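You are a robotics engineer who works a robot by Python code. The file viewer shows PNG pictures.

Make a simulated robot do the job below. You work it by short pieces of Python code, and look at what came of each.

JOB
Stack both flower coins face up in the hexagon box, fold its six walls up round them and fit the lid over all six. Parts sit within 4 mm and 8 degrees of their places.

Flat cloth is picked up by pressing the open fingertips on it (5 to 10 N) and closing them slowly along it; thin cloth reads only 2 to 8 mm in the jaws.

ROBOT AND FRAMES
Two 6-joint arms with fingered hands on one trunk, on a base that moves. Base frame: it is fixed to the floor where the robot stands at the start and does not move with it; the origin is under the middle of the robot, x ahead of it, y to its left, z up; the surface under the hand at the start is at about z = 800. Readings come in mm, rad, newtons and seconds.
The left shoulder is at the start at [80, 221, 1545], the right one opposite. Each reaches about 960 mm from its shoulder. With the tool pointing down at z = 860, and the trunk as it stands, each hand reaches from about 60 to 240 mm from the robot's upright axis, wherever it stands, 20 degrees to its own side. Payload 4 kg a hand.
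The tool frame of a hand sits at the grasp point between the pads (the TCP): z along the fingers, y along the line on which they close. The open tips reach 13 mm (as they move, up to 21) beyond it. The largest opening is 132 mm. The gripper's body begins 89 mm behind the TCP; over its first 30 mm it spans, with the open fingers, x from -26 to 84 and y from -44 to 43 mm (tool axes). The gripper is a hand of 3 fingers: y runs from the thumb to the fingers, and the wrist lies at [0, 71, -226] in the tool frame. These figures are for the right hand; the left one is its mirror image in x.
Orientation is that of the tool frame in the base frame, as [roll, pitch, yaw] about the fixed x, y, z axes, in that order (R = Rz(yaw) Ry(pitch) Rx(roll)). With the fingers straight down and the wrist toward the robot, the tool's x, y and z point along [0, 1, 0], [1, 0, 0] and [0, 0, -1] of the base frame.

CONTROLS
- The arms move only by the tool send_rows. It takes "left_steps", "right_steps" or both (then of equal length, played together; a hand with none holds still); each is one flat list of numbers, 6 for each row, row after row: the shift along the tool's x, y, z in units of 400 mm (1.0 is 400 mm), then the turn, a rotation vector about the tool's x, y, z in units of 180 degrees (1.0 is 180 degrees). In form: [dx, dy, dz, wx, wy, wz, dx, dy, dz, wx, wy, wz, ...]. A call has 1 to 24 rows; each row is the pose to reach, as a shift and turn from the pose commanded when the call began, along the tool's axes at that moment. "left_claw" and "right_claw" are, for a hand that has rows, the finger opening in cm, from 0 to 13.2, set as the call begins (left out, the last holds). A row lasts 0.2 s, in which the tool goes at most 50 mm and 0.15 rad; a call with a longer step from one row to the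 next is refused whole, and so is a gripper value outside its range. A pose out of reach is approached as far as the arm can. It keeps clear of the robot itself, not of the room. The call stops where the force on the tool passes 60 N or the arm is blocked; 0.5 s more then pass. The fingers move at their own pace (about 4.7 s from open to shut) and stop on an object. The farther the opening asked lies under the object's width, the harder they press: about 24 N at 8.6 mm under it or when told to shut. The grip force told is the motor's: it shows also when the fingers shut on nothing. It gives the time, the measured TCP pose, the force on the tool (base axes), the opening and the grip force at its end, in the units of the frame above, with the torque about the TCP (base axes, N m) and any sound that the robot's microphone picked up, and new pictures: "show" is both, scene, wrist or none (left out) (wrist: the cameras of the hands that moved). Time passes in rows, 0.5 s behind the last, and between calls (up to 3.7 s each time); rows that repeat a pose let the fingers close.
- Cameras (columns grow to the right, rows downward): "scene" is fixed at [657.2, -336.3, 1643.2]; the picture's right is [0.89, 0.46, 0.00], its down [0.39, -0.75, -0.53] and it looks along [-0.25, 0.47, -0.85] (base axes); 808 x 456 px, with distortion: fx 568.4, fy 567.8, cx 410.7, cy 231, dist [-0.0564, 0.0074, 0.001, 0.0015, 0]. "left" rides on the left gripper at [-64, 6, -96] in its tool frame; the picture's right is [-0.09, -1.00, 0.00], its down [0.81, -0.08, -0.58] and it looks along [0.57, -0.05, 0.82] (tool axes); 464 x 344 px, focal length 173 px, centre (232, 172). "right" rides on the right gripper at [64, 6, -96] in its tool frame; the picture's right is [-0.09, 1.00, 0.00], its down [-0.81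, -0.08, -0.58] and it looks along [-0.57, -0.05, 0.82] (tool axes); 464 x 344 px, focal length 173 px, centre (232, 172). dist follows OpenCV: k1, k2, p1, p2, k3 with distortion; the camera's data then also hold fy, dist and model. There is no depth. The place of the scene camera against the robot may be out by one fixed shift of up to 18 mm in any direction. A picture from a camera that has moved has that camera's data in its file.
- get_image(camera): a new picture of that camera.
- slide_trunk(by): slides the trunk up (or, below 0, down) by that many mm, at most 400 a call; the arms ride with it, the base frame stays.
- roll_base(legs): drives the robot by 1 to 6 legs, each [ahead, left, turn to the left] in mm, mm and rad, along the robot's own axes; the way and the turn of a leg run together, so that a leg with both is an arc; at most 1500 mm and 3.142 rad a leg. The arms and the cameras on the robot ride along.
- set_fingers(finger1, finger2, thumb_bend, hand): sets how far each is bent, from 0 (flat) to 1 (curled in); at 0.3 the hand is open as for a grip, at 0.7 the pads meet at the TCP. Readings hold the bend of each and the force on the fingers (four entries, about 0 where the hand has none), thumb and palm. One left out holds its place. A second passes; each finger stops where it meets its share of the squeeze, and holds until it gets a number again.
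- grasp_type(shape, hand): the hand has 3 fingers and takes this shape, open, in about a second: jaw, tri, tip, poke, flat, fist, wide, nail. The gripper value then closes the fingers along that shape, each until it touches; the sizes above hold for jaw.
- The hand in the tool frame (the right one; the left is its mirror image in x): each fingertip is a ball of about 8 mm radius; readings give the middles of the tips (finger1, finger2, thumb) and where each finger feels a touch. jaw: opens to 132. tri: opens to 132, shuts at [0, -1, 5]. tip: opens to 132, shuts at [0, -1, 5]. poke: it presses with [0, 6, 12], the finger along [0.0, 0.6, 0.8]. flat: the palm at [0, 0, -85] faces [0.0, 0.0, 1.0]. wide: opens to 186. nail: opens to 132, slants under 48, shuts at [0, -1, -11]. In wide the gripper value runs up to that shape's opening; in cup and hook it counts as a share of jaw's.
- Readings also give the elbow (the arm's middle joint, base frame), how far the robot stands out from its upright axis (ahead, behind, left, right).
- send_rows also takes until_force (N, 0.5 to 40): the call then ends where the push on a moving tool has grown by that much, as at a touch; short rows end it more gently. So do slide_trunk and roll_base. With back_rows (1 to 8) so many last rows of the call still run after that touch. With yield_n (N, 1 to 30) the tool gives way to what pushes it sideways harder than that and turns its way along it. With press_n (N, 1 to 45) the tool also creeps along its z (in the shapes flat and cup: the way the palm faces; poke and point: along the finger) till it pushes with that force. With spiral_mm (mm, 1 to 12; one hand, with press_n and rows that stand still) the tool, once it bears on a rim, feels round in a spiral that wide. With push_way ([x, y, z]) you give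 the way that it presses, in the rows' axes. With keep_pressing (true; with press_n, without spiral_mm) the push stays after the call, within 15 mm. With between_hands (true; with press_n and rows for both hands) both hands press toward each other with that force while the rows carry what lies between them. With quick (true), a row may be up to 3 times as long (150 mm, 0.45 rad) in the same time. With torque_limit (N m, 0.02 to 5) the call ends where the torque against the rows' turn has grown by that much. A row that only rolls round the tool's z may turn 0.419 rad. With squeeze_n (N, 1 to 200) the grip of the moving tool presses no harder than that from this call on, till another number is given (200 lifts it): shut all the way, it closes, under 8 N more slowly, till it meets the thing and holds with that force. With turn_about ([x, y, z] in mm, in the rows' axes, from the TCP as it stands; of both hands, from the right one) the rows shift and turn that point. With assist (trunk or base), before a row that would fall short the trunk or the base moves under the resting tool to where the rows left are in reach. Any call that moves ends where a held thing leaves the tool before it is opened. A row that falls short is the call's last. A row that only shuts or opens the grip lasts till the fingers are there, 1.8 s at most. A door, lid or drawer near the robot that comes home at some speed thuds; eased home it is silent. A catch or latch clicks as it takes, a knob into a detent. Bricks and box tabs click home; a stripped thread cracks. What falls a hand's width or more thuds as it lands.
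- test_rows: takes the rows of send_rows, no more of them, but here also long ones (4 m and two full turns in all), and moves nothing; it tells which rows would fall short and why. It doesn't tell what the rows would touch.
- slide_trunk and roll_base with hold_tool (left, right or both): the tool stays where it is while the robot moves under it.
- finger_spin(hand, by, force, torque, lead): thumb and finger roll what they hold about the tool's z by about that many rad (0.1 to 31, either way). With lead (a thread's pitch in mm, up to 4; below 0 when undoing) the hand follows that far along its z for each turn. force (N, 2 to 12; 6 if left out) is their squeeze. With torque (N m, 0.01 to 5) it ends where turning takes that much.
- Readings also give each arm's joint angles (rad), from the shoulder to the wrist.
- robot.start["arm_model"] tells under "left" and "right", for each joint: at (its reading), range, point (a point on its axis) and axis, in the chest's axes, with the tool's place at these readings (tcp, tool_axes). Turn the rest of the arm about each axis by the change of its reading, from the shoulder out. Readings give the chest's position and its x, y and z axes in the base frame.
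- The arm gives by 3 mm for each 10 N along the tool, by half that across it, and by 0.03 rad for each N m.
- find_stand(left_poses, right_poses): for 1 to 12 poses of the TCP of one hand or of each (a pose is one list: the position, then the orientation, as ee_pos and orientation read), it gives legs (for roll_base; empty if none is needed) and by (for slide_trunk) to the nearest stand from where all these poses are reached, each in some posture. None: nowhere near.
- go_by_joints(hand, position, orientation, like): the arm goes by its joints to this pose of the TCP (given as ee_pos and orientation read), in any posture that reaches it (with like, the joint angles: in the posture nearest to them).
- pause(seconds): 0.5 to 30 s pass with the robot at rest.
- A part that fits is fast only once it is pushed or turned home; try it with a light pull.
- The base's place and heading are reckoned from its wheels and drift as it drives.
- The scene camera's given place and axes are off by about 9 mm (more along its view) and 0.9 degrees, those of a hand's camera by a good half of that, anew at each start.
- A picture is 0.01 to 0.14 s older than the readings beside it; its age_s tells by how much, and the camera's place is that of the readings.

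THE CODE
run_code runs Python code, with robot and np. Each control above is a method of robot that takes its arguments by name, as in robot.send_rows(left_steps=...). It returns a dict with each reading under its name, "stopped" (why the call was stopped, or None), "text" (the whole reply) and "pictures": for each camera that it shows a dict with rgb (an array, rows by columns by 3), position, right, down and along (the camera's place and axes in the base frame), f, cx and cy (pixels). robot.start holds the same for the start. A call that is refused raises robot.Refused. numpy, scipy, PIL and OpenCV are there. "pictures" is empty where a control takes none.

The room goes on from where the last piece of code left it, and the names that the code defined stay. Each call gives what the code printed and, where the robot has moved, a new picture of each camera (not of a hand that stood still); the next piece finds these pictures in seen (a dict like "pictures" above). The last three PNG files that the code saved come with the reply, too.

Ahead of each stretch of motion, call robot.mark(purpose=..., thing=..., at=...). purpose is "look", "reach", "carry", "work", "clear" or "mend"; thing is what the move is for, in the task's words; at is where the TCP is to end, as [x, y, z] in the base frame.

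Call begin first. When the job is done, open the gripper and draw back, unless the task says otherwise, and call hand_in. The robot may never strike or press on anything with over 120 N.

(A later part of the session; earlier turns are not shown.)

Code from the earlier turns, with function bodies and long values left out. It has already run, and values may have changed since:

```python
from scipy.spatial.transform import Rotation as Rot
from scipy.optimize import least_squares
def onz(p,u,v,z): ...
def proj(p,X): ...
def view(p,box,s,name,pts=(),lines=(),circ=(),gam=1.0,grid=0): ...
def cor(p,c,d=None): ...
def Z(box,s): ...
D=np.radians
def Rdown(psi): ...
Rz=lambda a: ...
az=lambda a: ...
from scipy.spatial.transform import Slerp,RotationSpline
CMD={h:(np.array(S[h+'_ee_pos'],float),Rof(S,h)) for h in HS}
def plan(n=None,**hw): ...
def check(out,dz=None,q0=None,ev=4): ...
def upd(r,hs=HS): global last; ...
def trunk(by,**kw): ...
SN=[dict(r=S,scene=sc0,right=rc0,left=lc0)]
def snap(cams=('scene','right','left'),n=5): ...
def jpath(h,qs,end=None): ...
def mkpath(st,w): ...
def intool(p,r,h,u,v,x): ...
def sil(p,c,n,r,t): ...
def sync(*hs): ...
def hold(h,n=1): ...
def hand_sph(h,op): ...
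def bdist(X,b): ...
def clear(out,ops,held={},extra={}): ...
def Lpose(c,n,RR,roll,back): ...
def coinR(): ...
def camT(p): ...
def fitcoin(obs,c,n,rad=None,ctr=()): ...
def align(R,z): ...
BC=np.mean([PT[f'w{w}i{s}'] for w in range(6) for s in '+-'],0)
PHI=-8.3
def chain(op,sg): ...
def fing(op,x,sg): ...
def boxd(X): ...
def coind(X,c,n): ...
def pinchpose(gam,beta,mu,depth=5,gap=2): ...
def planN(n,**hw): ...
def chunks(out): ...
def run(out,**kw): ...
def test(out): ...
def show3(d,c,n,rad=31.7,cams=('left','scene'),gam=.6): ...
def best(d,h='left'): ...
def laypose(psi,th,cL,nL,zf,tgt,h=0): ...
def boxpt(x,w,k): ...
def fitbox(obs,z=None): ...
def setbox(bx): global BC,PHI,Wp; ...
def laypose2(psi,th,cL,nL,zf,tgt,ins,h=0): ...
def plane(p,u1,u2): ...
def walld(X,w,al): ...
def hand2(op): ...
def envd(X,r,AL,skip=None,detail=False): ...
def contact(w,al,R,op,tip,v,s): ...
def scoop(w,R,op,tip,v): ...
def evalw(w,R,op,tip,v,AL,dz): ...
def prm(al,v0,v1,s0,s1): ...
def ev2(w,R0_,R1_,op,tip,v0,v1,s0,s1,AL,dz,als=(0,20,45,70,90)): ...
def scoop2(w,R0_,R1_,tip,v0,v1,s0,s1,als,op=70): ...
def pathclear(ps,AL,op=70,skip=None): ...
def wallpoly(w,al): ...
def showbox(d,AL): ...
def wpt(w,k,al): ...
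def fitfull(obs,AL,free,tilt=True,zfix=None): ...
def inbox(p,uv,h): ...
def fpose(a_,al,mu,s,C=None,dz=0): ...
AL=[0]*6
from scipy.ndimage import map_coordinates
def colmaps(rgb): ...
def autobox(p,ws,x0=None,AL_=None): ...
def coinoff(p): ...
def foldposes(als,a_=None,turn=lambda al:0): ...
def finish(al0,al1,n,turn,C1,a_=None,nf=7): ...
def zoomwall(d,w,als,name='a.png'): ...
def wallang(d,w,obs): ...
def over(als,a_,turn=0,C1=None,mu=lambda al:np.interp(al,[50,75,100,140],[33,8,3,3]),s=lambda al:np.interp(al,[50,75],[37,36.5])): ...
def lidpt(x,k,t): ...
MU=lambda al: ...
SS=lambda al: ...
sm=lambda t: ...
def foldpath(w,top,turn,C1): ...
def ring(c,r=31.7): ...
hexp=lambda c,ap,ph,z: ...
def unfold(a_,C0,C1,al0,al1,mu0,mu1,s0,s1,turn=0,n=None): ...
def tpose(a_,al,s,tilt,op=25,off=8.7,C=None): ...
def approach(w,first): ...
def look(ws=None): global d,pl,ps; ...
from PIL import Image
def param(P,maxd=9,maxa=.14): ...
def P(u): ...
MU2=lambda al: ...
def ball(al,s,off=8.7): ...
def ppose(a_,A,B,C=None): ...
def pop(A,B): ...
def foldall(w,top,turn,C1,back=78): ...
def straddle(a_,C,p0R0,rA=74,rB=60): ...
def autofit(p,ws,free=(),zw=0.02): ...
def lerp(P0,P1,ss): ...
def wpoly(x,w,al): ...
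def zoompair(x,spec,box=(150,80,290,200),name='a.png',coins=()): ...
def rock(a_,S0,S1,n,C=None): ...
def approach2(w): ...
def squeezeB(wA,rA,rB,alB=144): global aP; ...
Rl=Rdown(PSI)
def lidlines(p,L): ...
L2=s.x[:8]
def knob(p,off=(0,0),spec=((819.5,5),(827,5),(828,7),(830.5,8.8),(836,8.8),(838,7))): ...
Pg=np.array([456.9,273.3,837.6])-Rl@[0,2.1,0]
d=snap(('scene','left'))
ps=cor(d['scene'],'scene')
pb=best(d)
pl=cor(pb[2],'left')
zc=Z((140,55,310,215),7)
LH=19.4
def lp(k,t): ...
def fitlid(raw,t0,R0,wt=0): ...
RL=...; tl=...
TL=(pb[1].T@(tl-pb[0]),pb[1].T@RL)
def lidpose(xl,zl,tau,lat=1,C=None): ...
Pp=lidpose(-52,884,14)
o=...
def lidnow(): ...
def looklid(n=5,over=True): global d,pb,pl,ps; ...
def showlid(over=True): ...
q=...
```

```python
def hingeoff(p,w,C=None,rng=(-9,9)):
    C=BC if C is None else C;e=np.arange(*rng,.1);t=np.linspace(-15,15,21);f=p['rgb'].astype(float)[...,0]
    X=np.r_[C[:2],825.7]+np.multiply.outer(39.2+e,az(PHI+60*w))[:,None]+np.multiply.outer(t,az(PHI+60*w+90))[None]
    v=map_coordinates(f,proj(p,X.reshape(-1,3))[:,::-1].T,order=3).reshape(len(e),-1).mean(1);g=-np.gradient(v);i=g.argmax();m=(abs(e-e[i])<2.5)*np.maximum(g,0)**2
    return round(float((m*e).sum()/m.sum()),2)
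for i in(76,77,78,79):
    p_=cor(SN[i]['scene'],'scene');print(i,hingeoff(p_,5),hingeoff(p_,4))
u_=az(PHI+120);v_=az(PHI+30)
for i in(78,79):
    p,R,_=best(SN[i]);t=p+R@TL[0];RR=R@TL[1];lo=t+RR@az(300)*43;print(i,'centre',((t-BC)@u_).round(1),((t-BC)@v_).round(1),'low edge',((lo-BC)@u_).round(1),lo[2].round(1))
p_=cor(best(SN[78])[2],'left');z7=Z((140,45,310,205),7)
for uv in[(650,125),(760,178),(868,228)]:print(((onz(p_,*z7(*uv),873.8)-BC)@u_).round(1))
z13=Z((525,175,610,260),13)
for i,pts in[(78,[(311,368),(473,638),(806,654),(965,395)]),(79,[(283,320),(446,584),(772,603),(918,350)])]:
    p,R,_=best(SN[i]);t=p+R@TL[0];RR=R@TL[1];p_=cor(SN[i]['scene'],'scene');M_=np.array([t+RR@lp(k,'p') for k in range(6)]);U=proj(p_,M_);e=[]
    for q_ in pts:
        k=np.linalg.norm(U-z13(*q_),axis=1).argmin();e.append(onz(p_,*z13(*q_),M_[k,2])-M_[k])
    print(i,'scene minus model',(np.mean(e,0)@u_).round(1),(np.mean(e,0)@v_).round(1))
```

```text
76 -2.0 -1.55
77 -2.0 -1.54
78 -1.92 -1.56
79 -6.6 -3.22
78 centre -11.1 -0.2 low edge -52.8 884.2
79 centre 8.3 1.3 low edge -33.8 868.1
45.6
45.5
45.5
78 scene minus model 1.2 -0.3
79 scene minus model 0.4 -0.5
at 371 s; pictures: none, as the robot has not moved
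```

```python
q=[lidpose(*k) for k in[(-34,869,10),(-34,869.6,7.5),(-33.7,869.6,5.3),(-32.9,869.4,3.4),(-32,869.1,1.7)]]
r=run({'left':q});look_=looklid(over=False);print(hingeoff(ps,5,rng=(-14,5)),hingeoff(ps,4))
```

```text
t 372.5 stopped: None chest [4.5, -0.7, 1394.3] {}
  left pos [653.1, 260.8, 906.9] err [-1.   0.2  1.1] 0.005 F [-0.2, 0.0, -0.1] open 6.6 grip 12.2 [5.1, 6.6, 0.1, 0.0, 11.7, 0.1] [[-12.3, 10.0, 5.2], [11.8, 11.1, 5.4], [0.3, -12.8, 4.0]]
snap 80
-6.81 -3.43
at 373 s; pictures: scene, left, a.png, b.png
```

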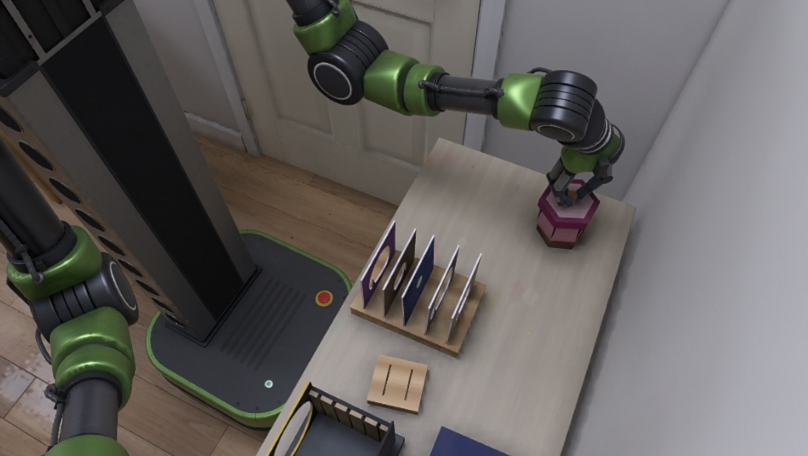

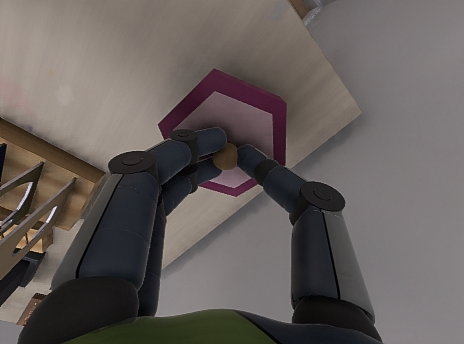

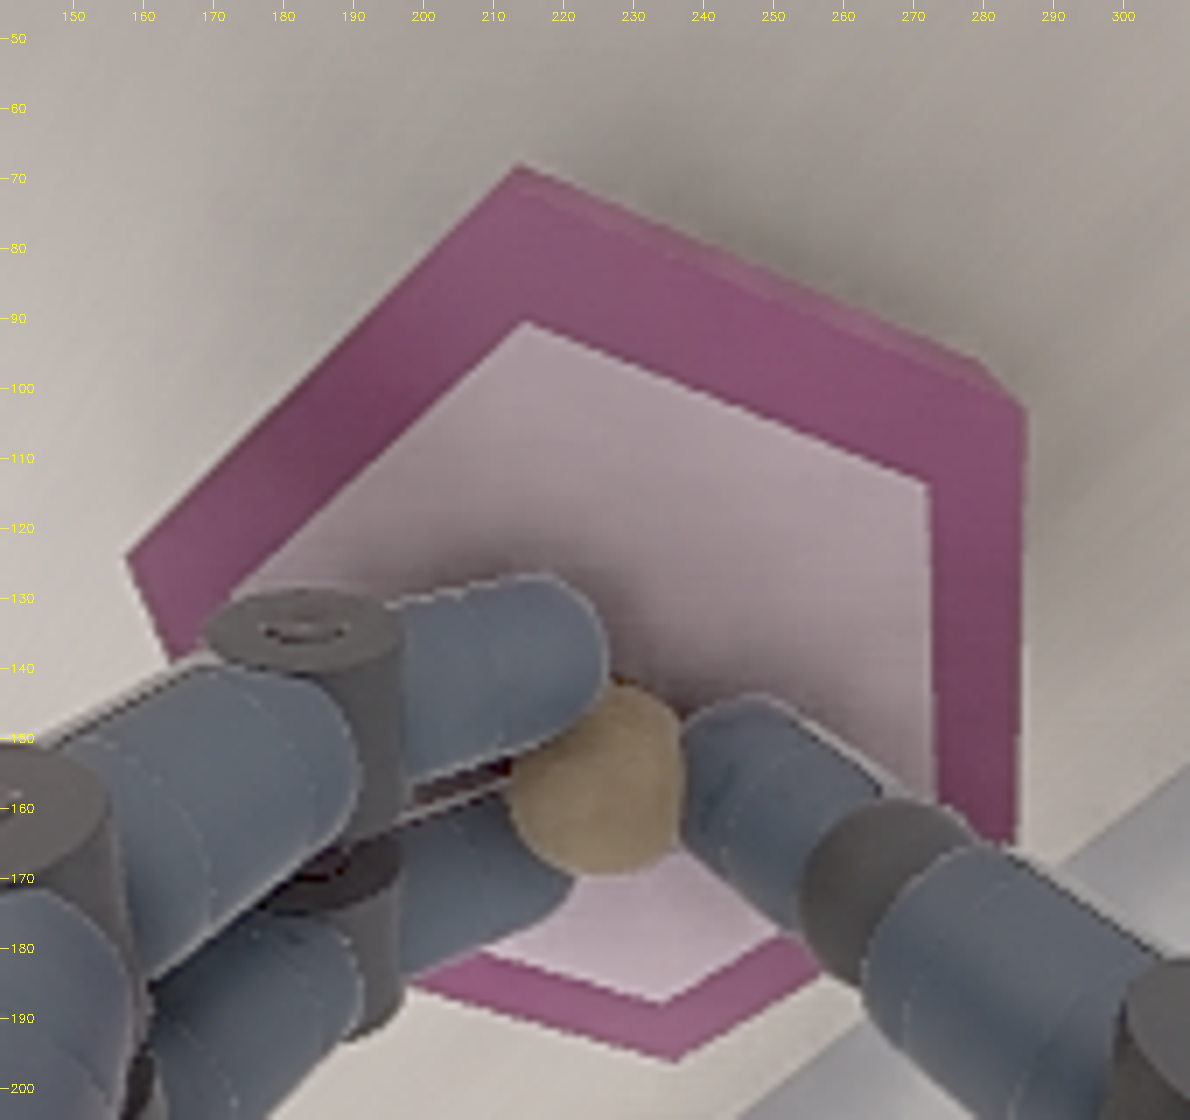

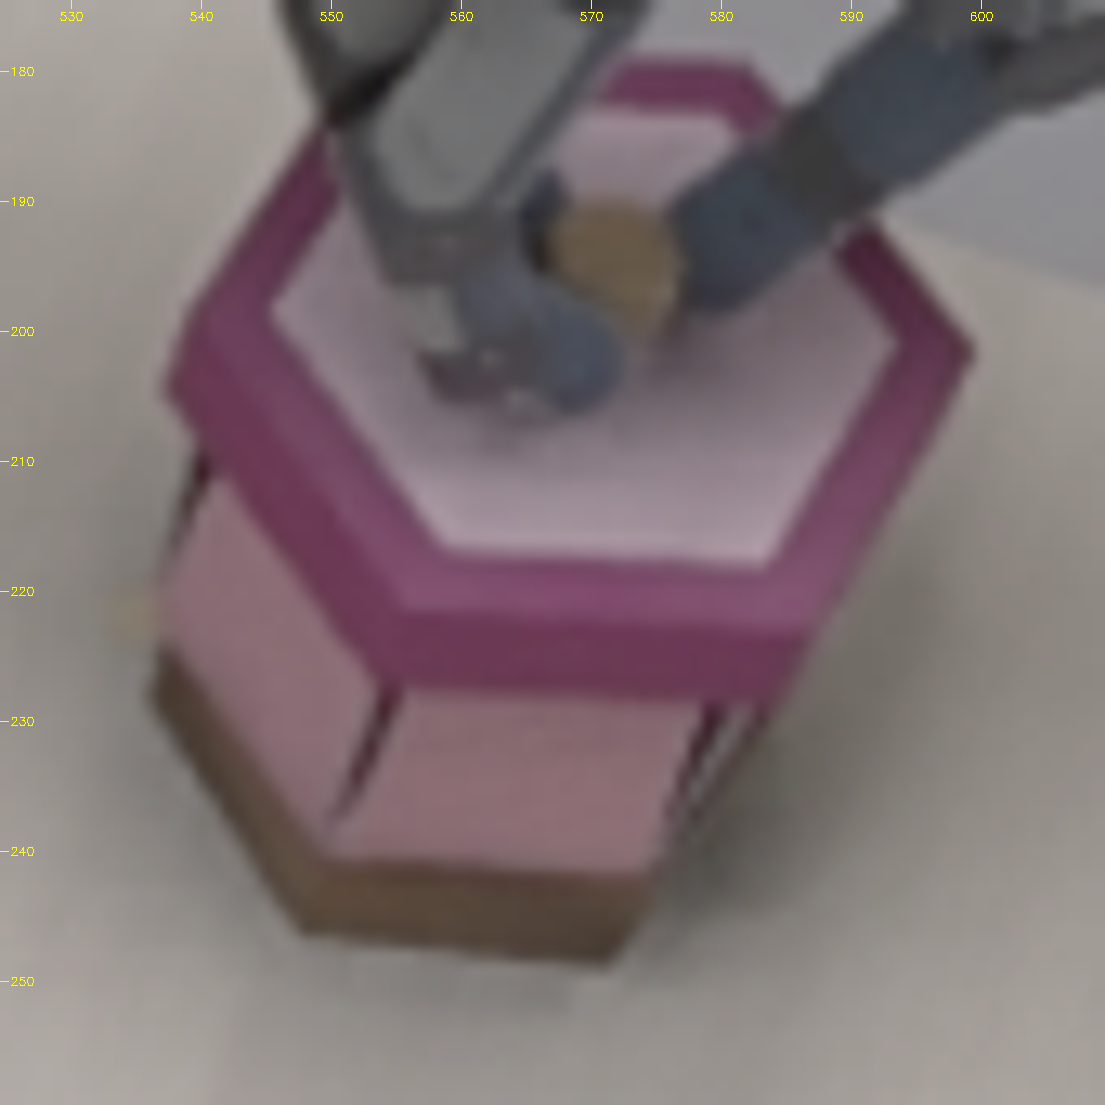

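```python
setbox(np.r_[BC+4.85*u_-.6*v_,PHI])
q=[lidpose(*k) for k in[(-37.2,866.5,.6,1.3),(-39.5,863.5,0,.7),(-42,861,0,.2),(-42.8,859.5,0,0),(-42.8,858.2,0,0),(-42.8,857,0,0),(-42.8,856,0,0),(-42.8,855,0,0),(-42.8,854,0,0),(-42.8,853,0,0),(-42.8,852,0,0)]]
robot.mark(purpose='work',thing='lid',at=q[5][0].round().tolist())
r=run({'left':q},until_force=4);print(r['text'][:400]);AL[:]=[85.5,85.5,85.5,88.4,88,85.5]
looklid();t,R=lidnow();print('lid',t.round(1),'tilt',np.degrees(R[:2,2]).round(1),'box',BC,hingeoff(ps,5),hingeoff(ps,4))
```

```text
t 375.2 stopped: stopped in row 11 (left hand): the force on the tool changed by as much as was asked; the commanded pose now lies on the row's line, as far along as the tool got chest [4.7, -0.9, 1394.2] {}
  left pos [652.5, 256.2, 893.1] err [-2.   0.7  5.7] 0.005 F [1.2, 0.0, 1.6] open 6.9 grip 12.1 [5.4, 6.8, 0.1, 0.0, 12.0, 0.0] [[-12.3, 10.0, 5.2], [11.8, 11.1, 5.4], [0.3, -12.8, 4.0]]
  resync left
time: 375.2
left_ee_pos: [652.5, 256.2, 893.1]
left_orientation: [-3.136, -0.001, -0.892]
left_ft_force: [1.2, 0.0, 1.6]
left_torque: [-0.02, 0.02, 0.02]
left_opening: 6.9
left_gripper_force: 12.1
left_shape: jaw
left_bend: [0.69, 0.68, 0.67]
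left_finger forces: [5.4, 6.8, 0.1, 0.0, 12.0, 0.0]
left_fingertips: [[-12.3, 10.0, 5.2], [11.8, 11.1, 5.4], [0.3, -12.8, 4.0]]
left_touch: [[-7.4, 7.2, 5.6]
snap 81
lid [651.8 253.6 857.6] tilt [-0.1 -0.1] box [653.175 253.543 827.   ] -1.88 -1.42
at 375 s; pictures: scene, left, a.png, b.png
```

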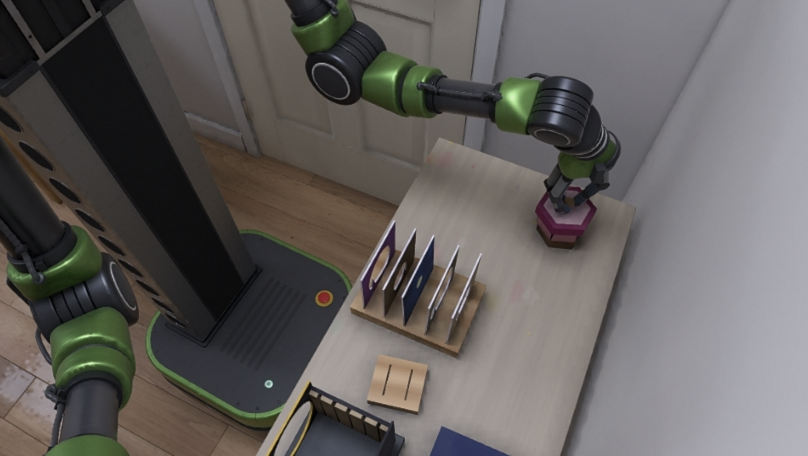

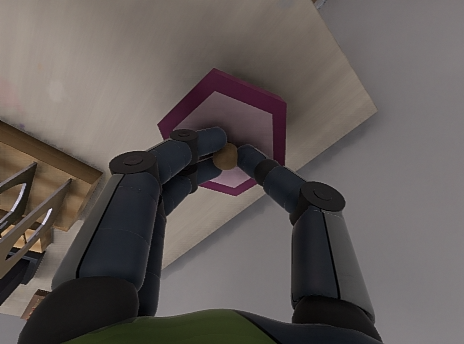

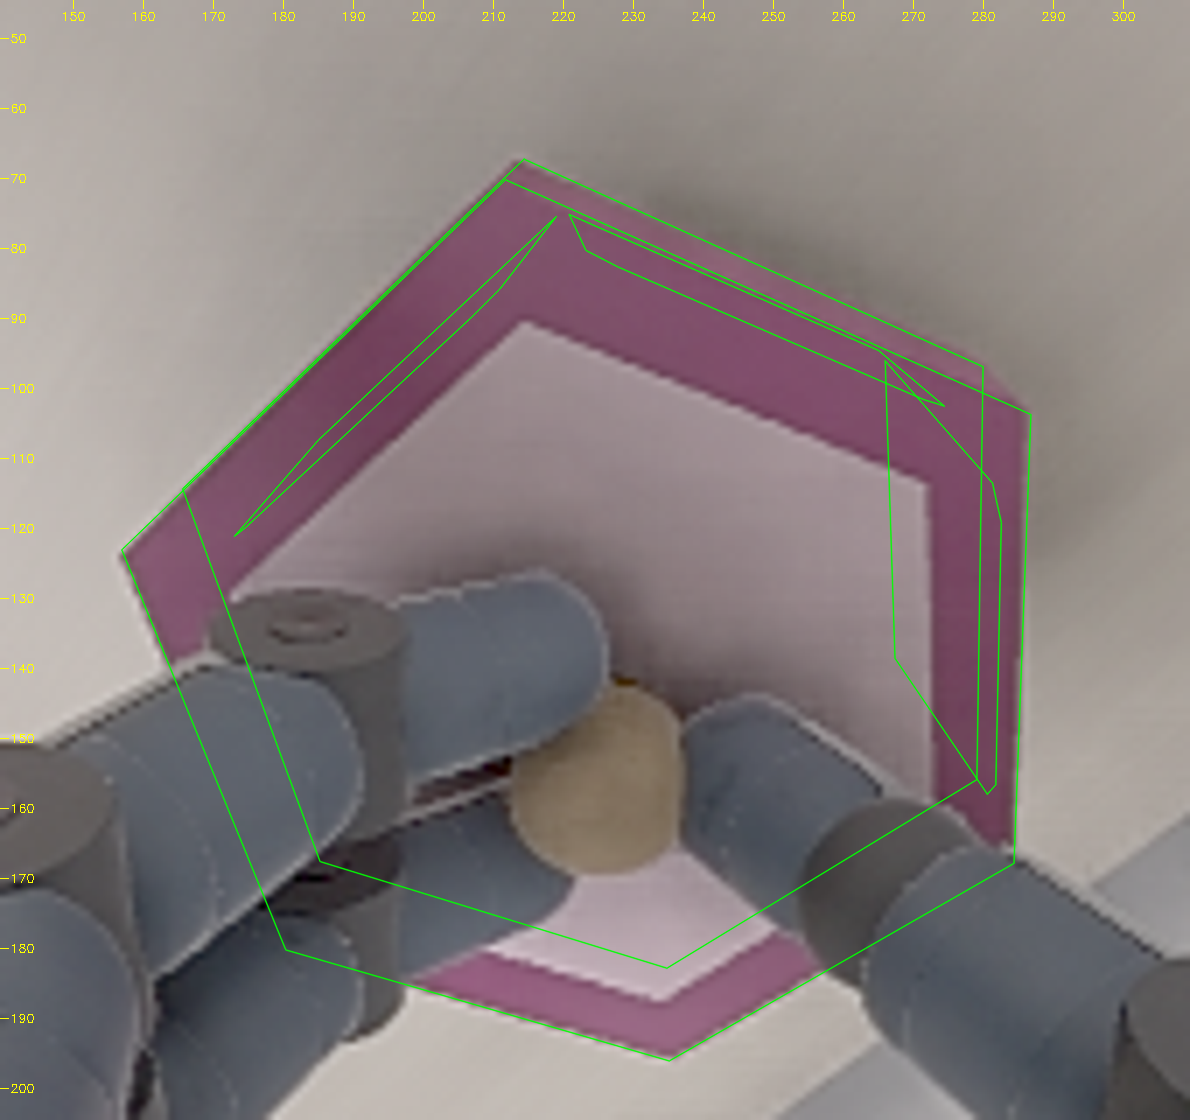

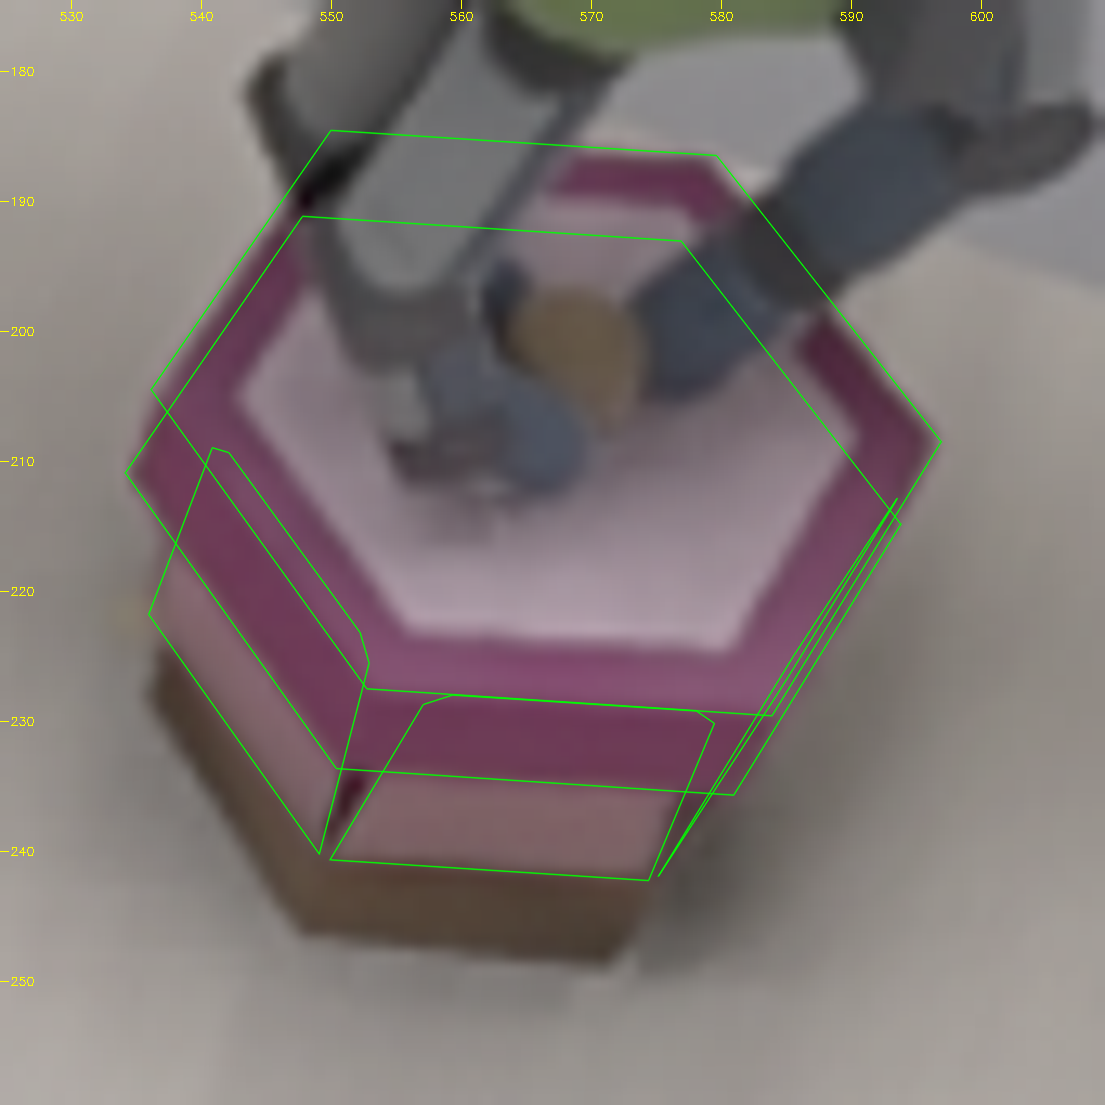

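```python
p0,R0=CMD['left']
robot.mark(purpose='clear',thing='lid',at=[560,300,1010])
r=run({'left':[(p0,R0)]*3+[(p0+[0,0,z],R0) for z in(3,14,34,52,60)]},left_claw=3.6)
tL,RLs=t,R
d=snap(('scene','left'));ps=cor(d['scene'],'scene');pb=best(d);pl=cor(pb[2],'left')
view(pl,(165,55,285,175),10,'a.png',gam=.55,grid=10);view(ps,(525,175,610,260),13,'b.png',gam=.6,grid=10);print(hingeoff(ps,5),hingeoff(ps,4))
```

```text
t 378.3 stopped: None chest [4.7, -0.9, 1394.3] {}
  left pos [654.3, 256.2, 951.0] err [ 1.8  0.  -2.1] 0.000 F [0.6, -0.4, 0.1] open 34.0 grip 0.0 [0.0, 0.0, 0.0, 0.1, 0.0, 0.0] [[-12.2, 26.4, 5.1], [12.1, 25.7, 5.6], [0.4, -27.5, 4.7]]
snap 82
-1.87 -1.47
at 378 s; pictures: scene, left, a.png, b.png
```

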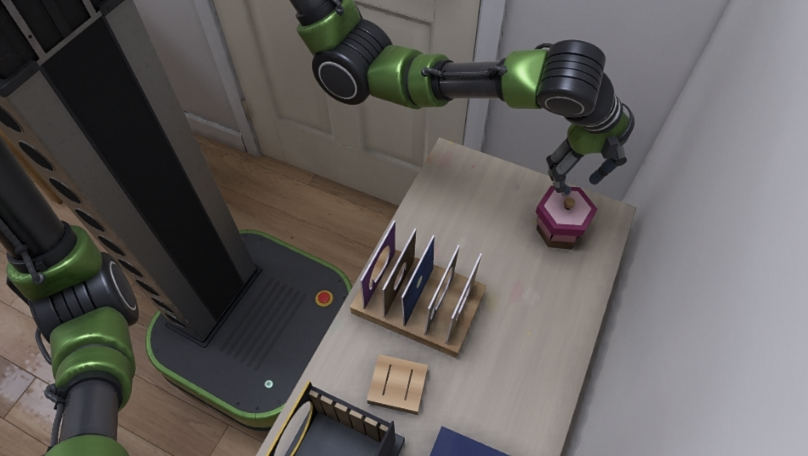

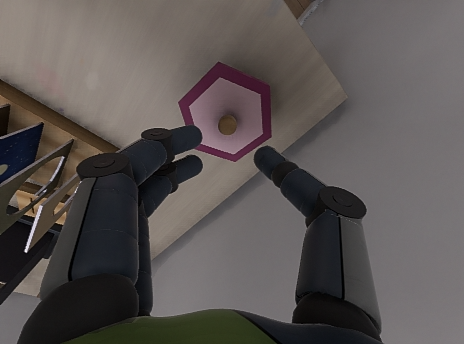

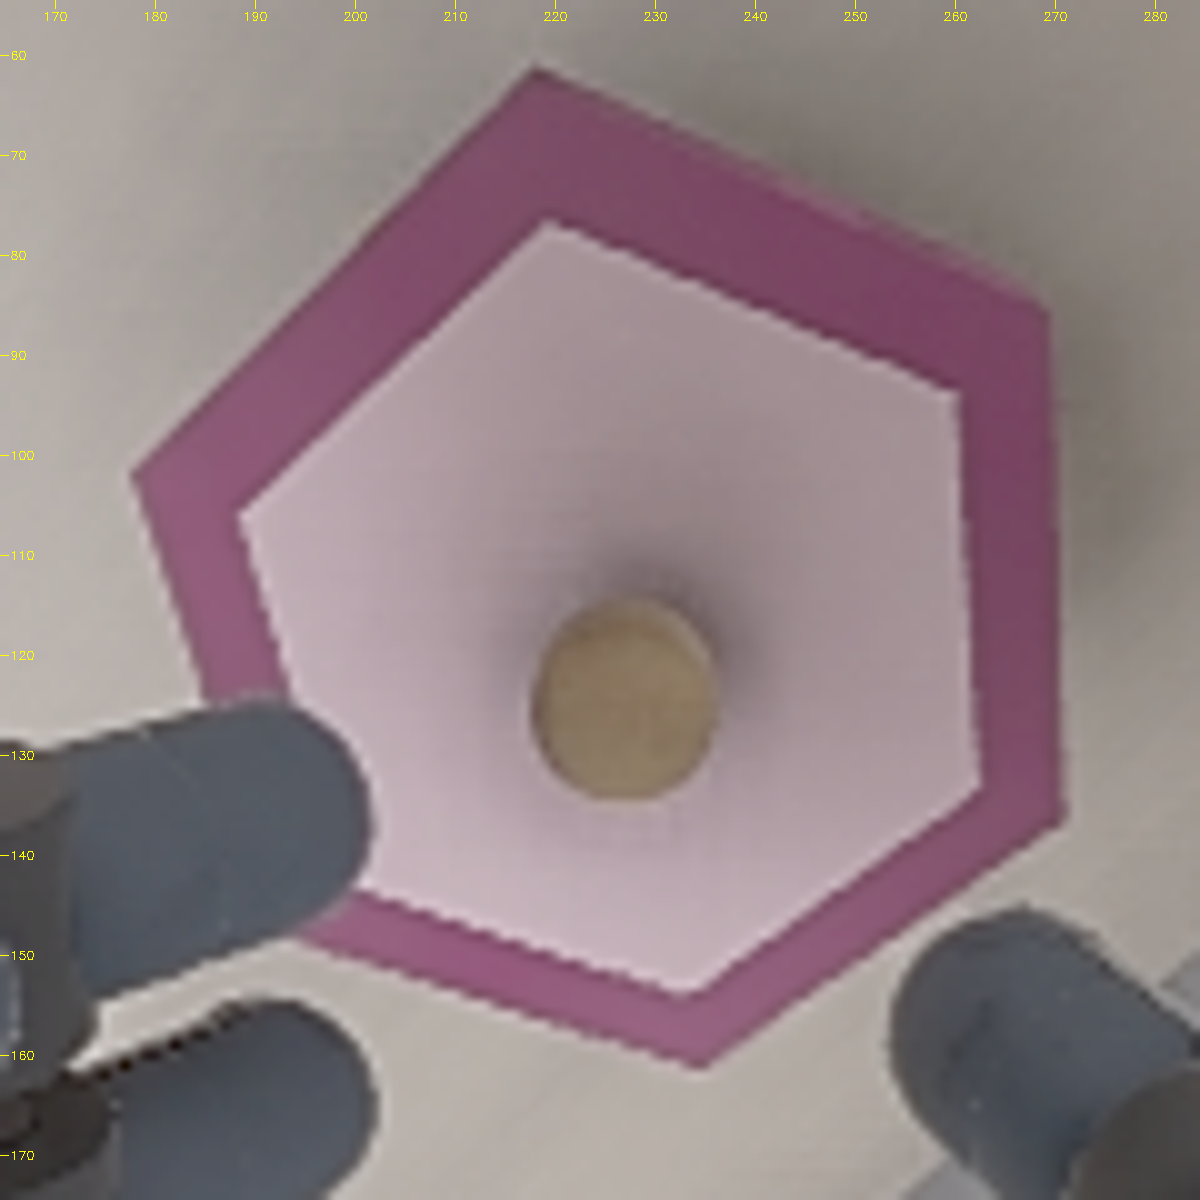

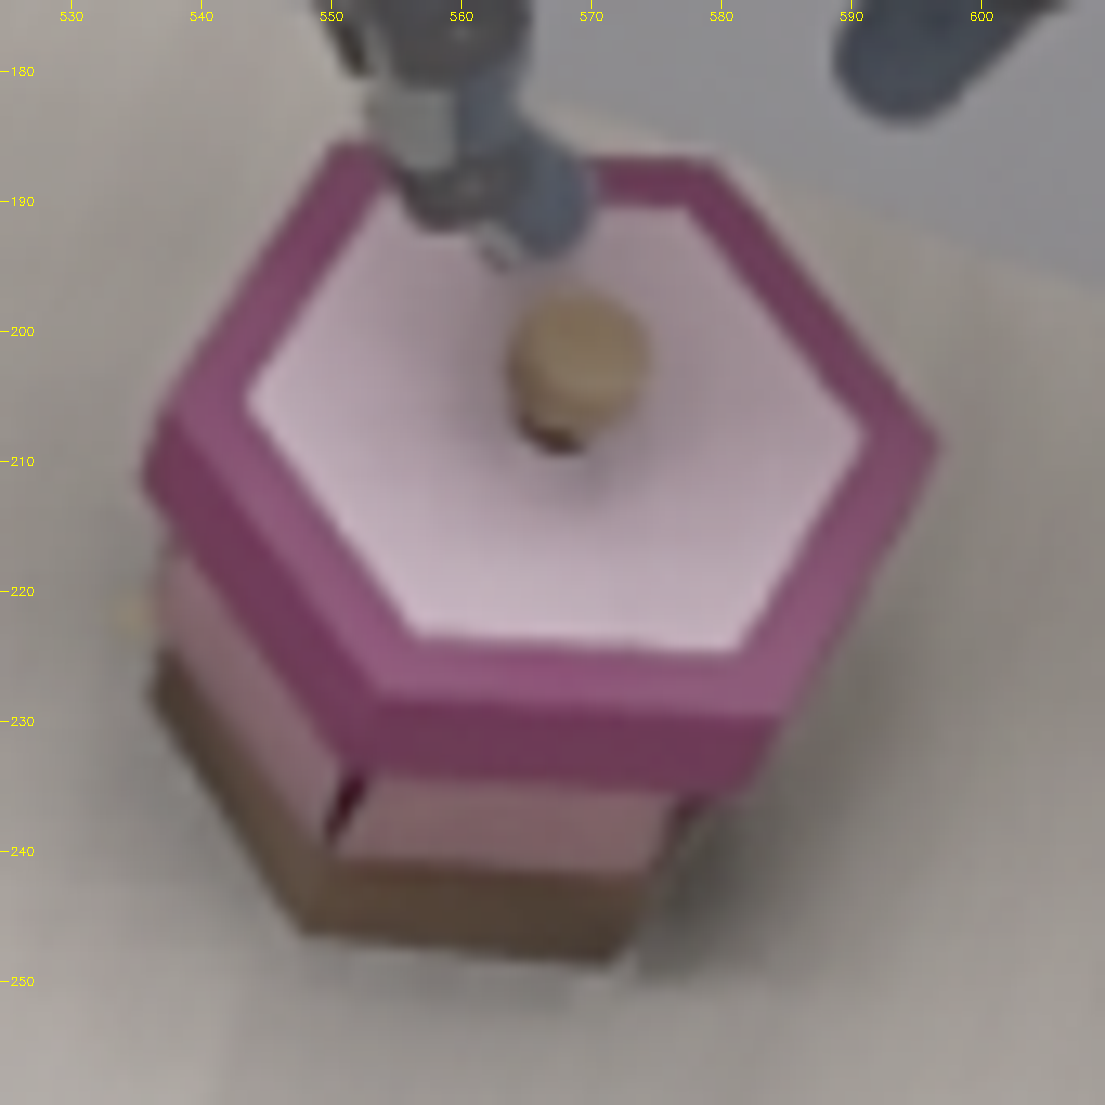

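```python
zq=Z((165,55,285,175),10)
raw=[(pl,'p',zq(547,219)),(pl,'p',zq(958,393)),(pl,'p',zq(981,786)),(pl,'p',zq(688,995)),(pl,'p',zq(238,514)),(pl,'t',zq(129,473)),(pl,'t',zq(700,1072)),(pl,'t',zq(1067,822)),
(ps,'p',z13(246,400)),(ps,'p',z13(413,636)),(ps,'p',z13(738,655)),(ps,'p',z13(866,434)),(ps,'p',z13(686,208)),(ps,'t',z13(336,139)),(ps,'t',z13(714,158)),(ps,'t',z13(944,441)),(ps,'b',z13(137,478)),(ps,'b',z13(742,797))]
t2,R2=fitlid(raw,tLs if 'tLs' in globals() else tL,RLs);print('lid rim',t2.round(1),'off box',(t2-BC)[:2].round(1),'tilt',np.degrees(R2[:2,2]).round(1),'yaw %.1f box %.1f'%(np.degrees(np.arctan2(R2[1,0],R2[0,0])),PHI))
o=plan(left=[(np.array([560,315,1000.]),Rdown(-130))],n=6);check(o,ev=10);clear(o,dict(left=80,right=18))
robot.mark(purpose='clear',thing='lid',at=[560,315,1000])
r=run(o,left_claw=8)
d=snap(('scene','left'));ps=cor(d['scene'],'scene');pb=best(d);pl=cor(pb[2],'left')
c=proj(pl,np.r_[BC[:2],850])[0].round().astype(int)
view(pl,(c[0]-50,c[1]-50,c[0]+50,c[1]+50),11,'a.png',gam=.55,grid=10);view(ps,(525,175,610,260),13,'b.png',gam=.6,grid=10)
A=robot.start['pictures']['scene']['rgb'] if 'scene' in robot.start.get('pictures',{}) else SN[0]['scene']['rgb']
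Image.fromarray(np.hstack([np.asarray(A)[120:,250:650],np.asarray(d['scene']['rgb'])[120:,250:650]]).astype('uint8')).resize((1600,672),Image.LANCZOS).save('c.png')
```

```text
lid fit [ 1.1  0.5 -0.8  0.   0.4  0.8] rms 0.18
lid rim [652.9 254.1 856.7] off box [-0.3  0.6] tilt [ 0.3 -0.1] yaw -6.7 box -7.3
left 0 [647. 260. 956.] [-0.01  0.42  1.6  -0.43 -1.46 -2.51] 
left 5 [ 560.  315. 1000.] [ 0.09  0.29  1.94 -0.47 -1.68 -2.55] 
left rows 6 min margin 0.33 wall 56
{}
t 380.0 stopped: None chest [4.4, -0.7, 1394.3] {}
  left pos [561.8, 314.8, 999.3] err [ 1.8 -0.2 -0.7] 0.003 F [0.2, 0.3, -0.3] open 80.8 grip 0.0 [0.0, 0.0, 0.1, 0.0, 0.0, 0.1] [[-11.9, 47.1, 6.4], [11.2, 48.1, 5.0], [0.3, -48.9, 5.2]]
snap 83
at 380 s; pictures: scene, left, a.png, b.png, c.png
```

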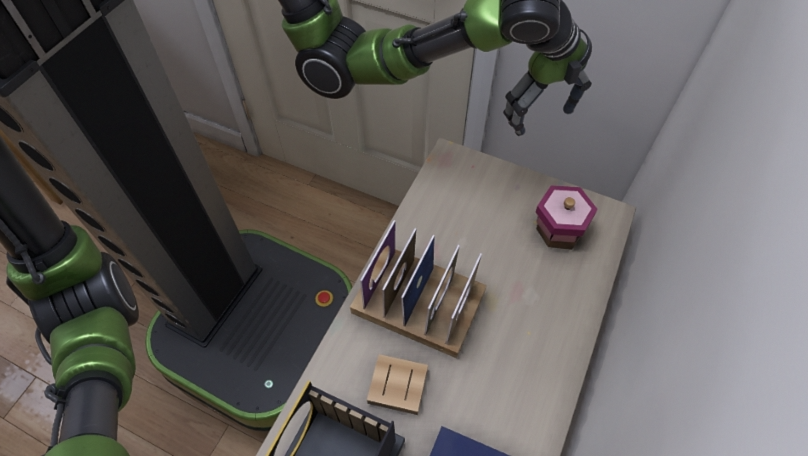

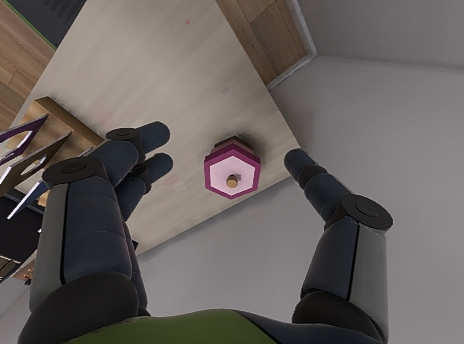

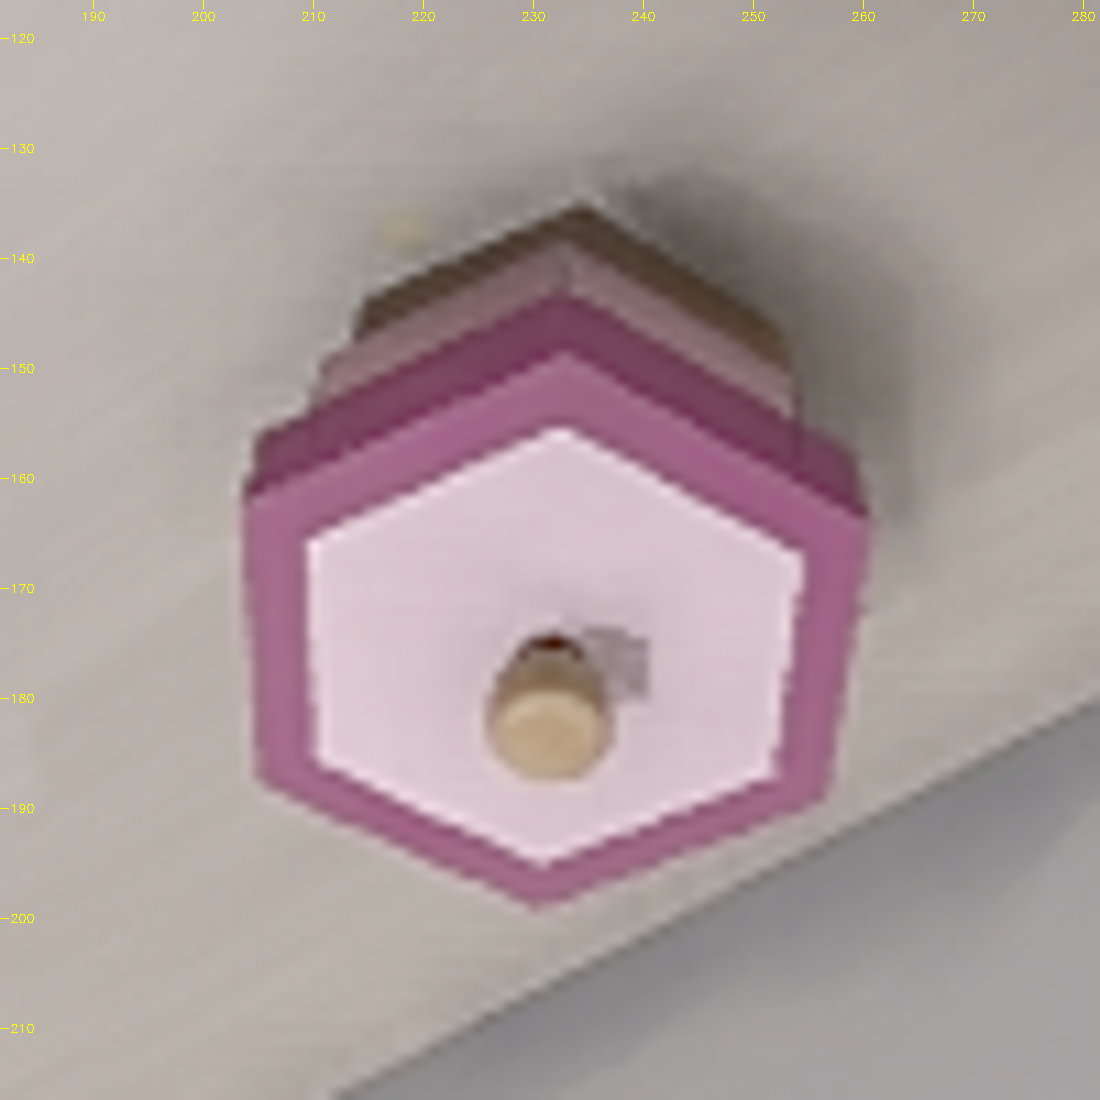

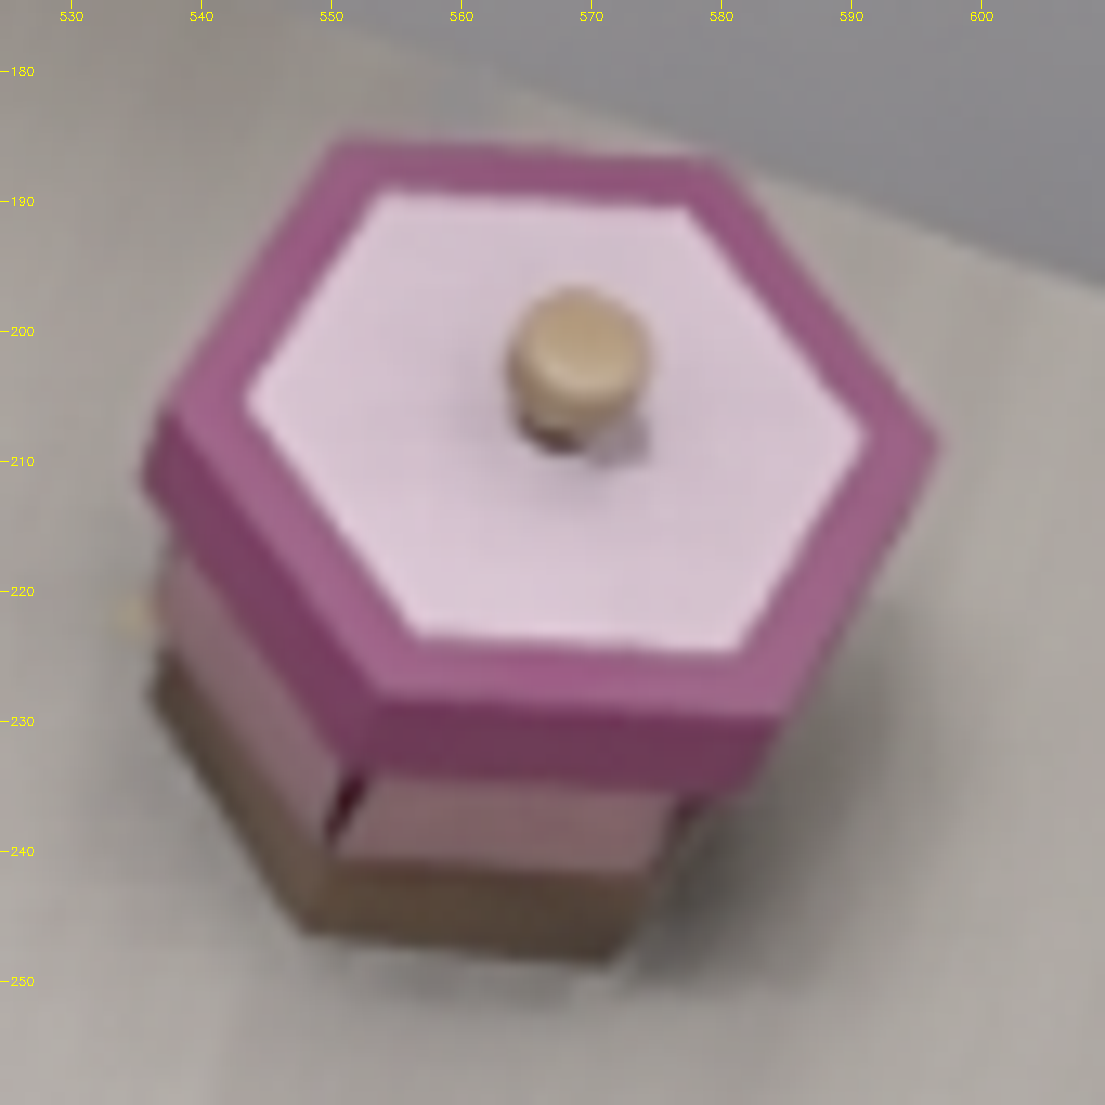

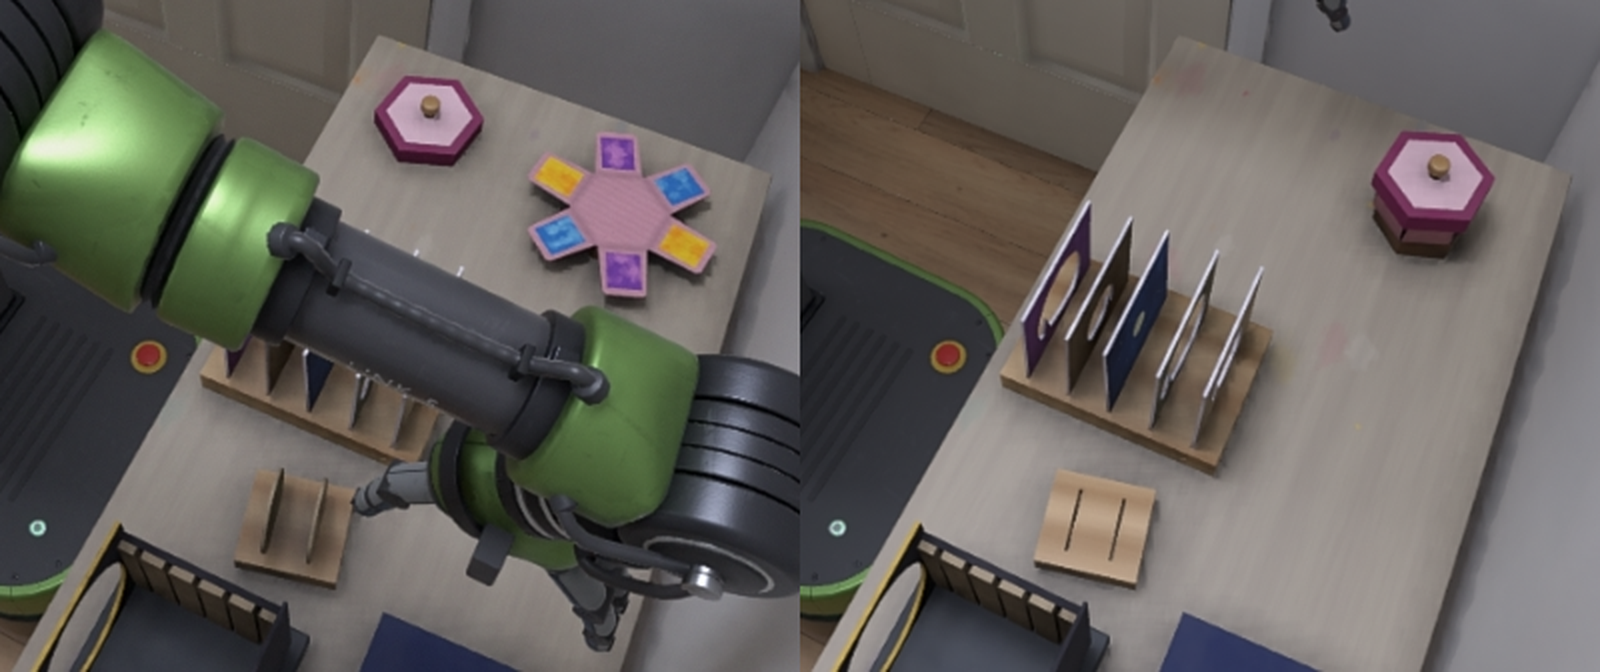

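Request:
hand_in()

```text
Handed in.
```

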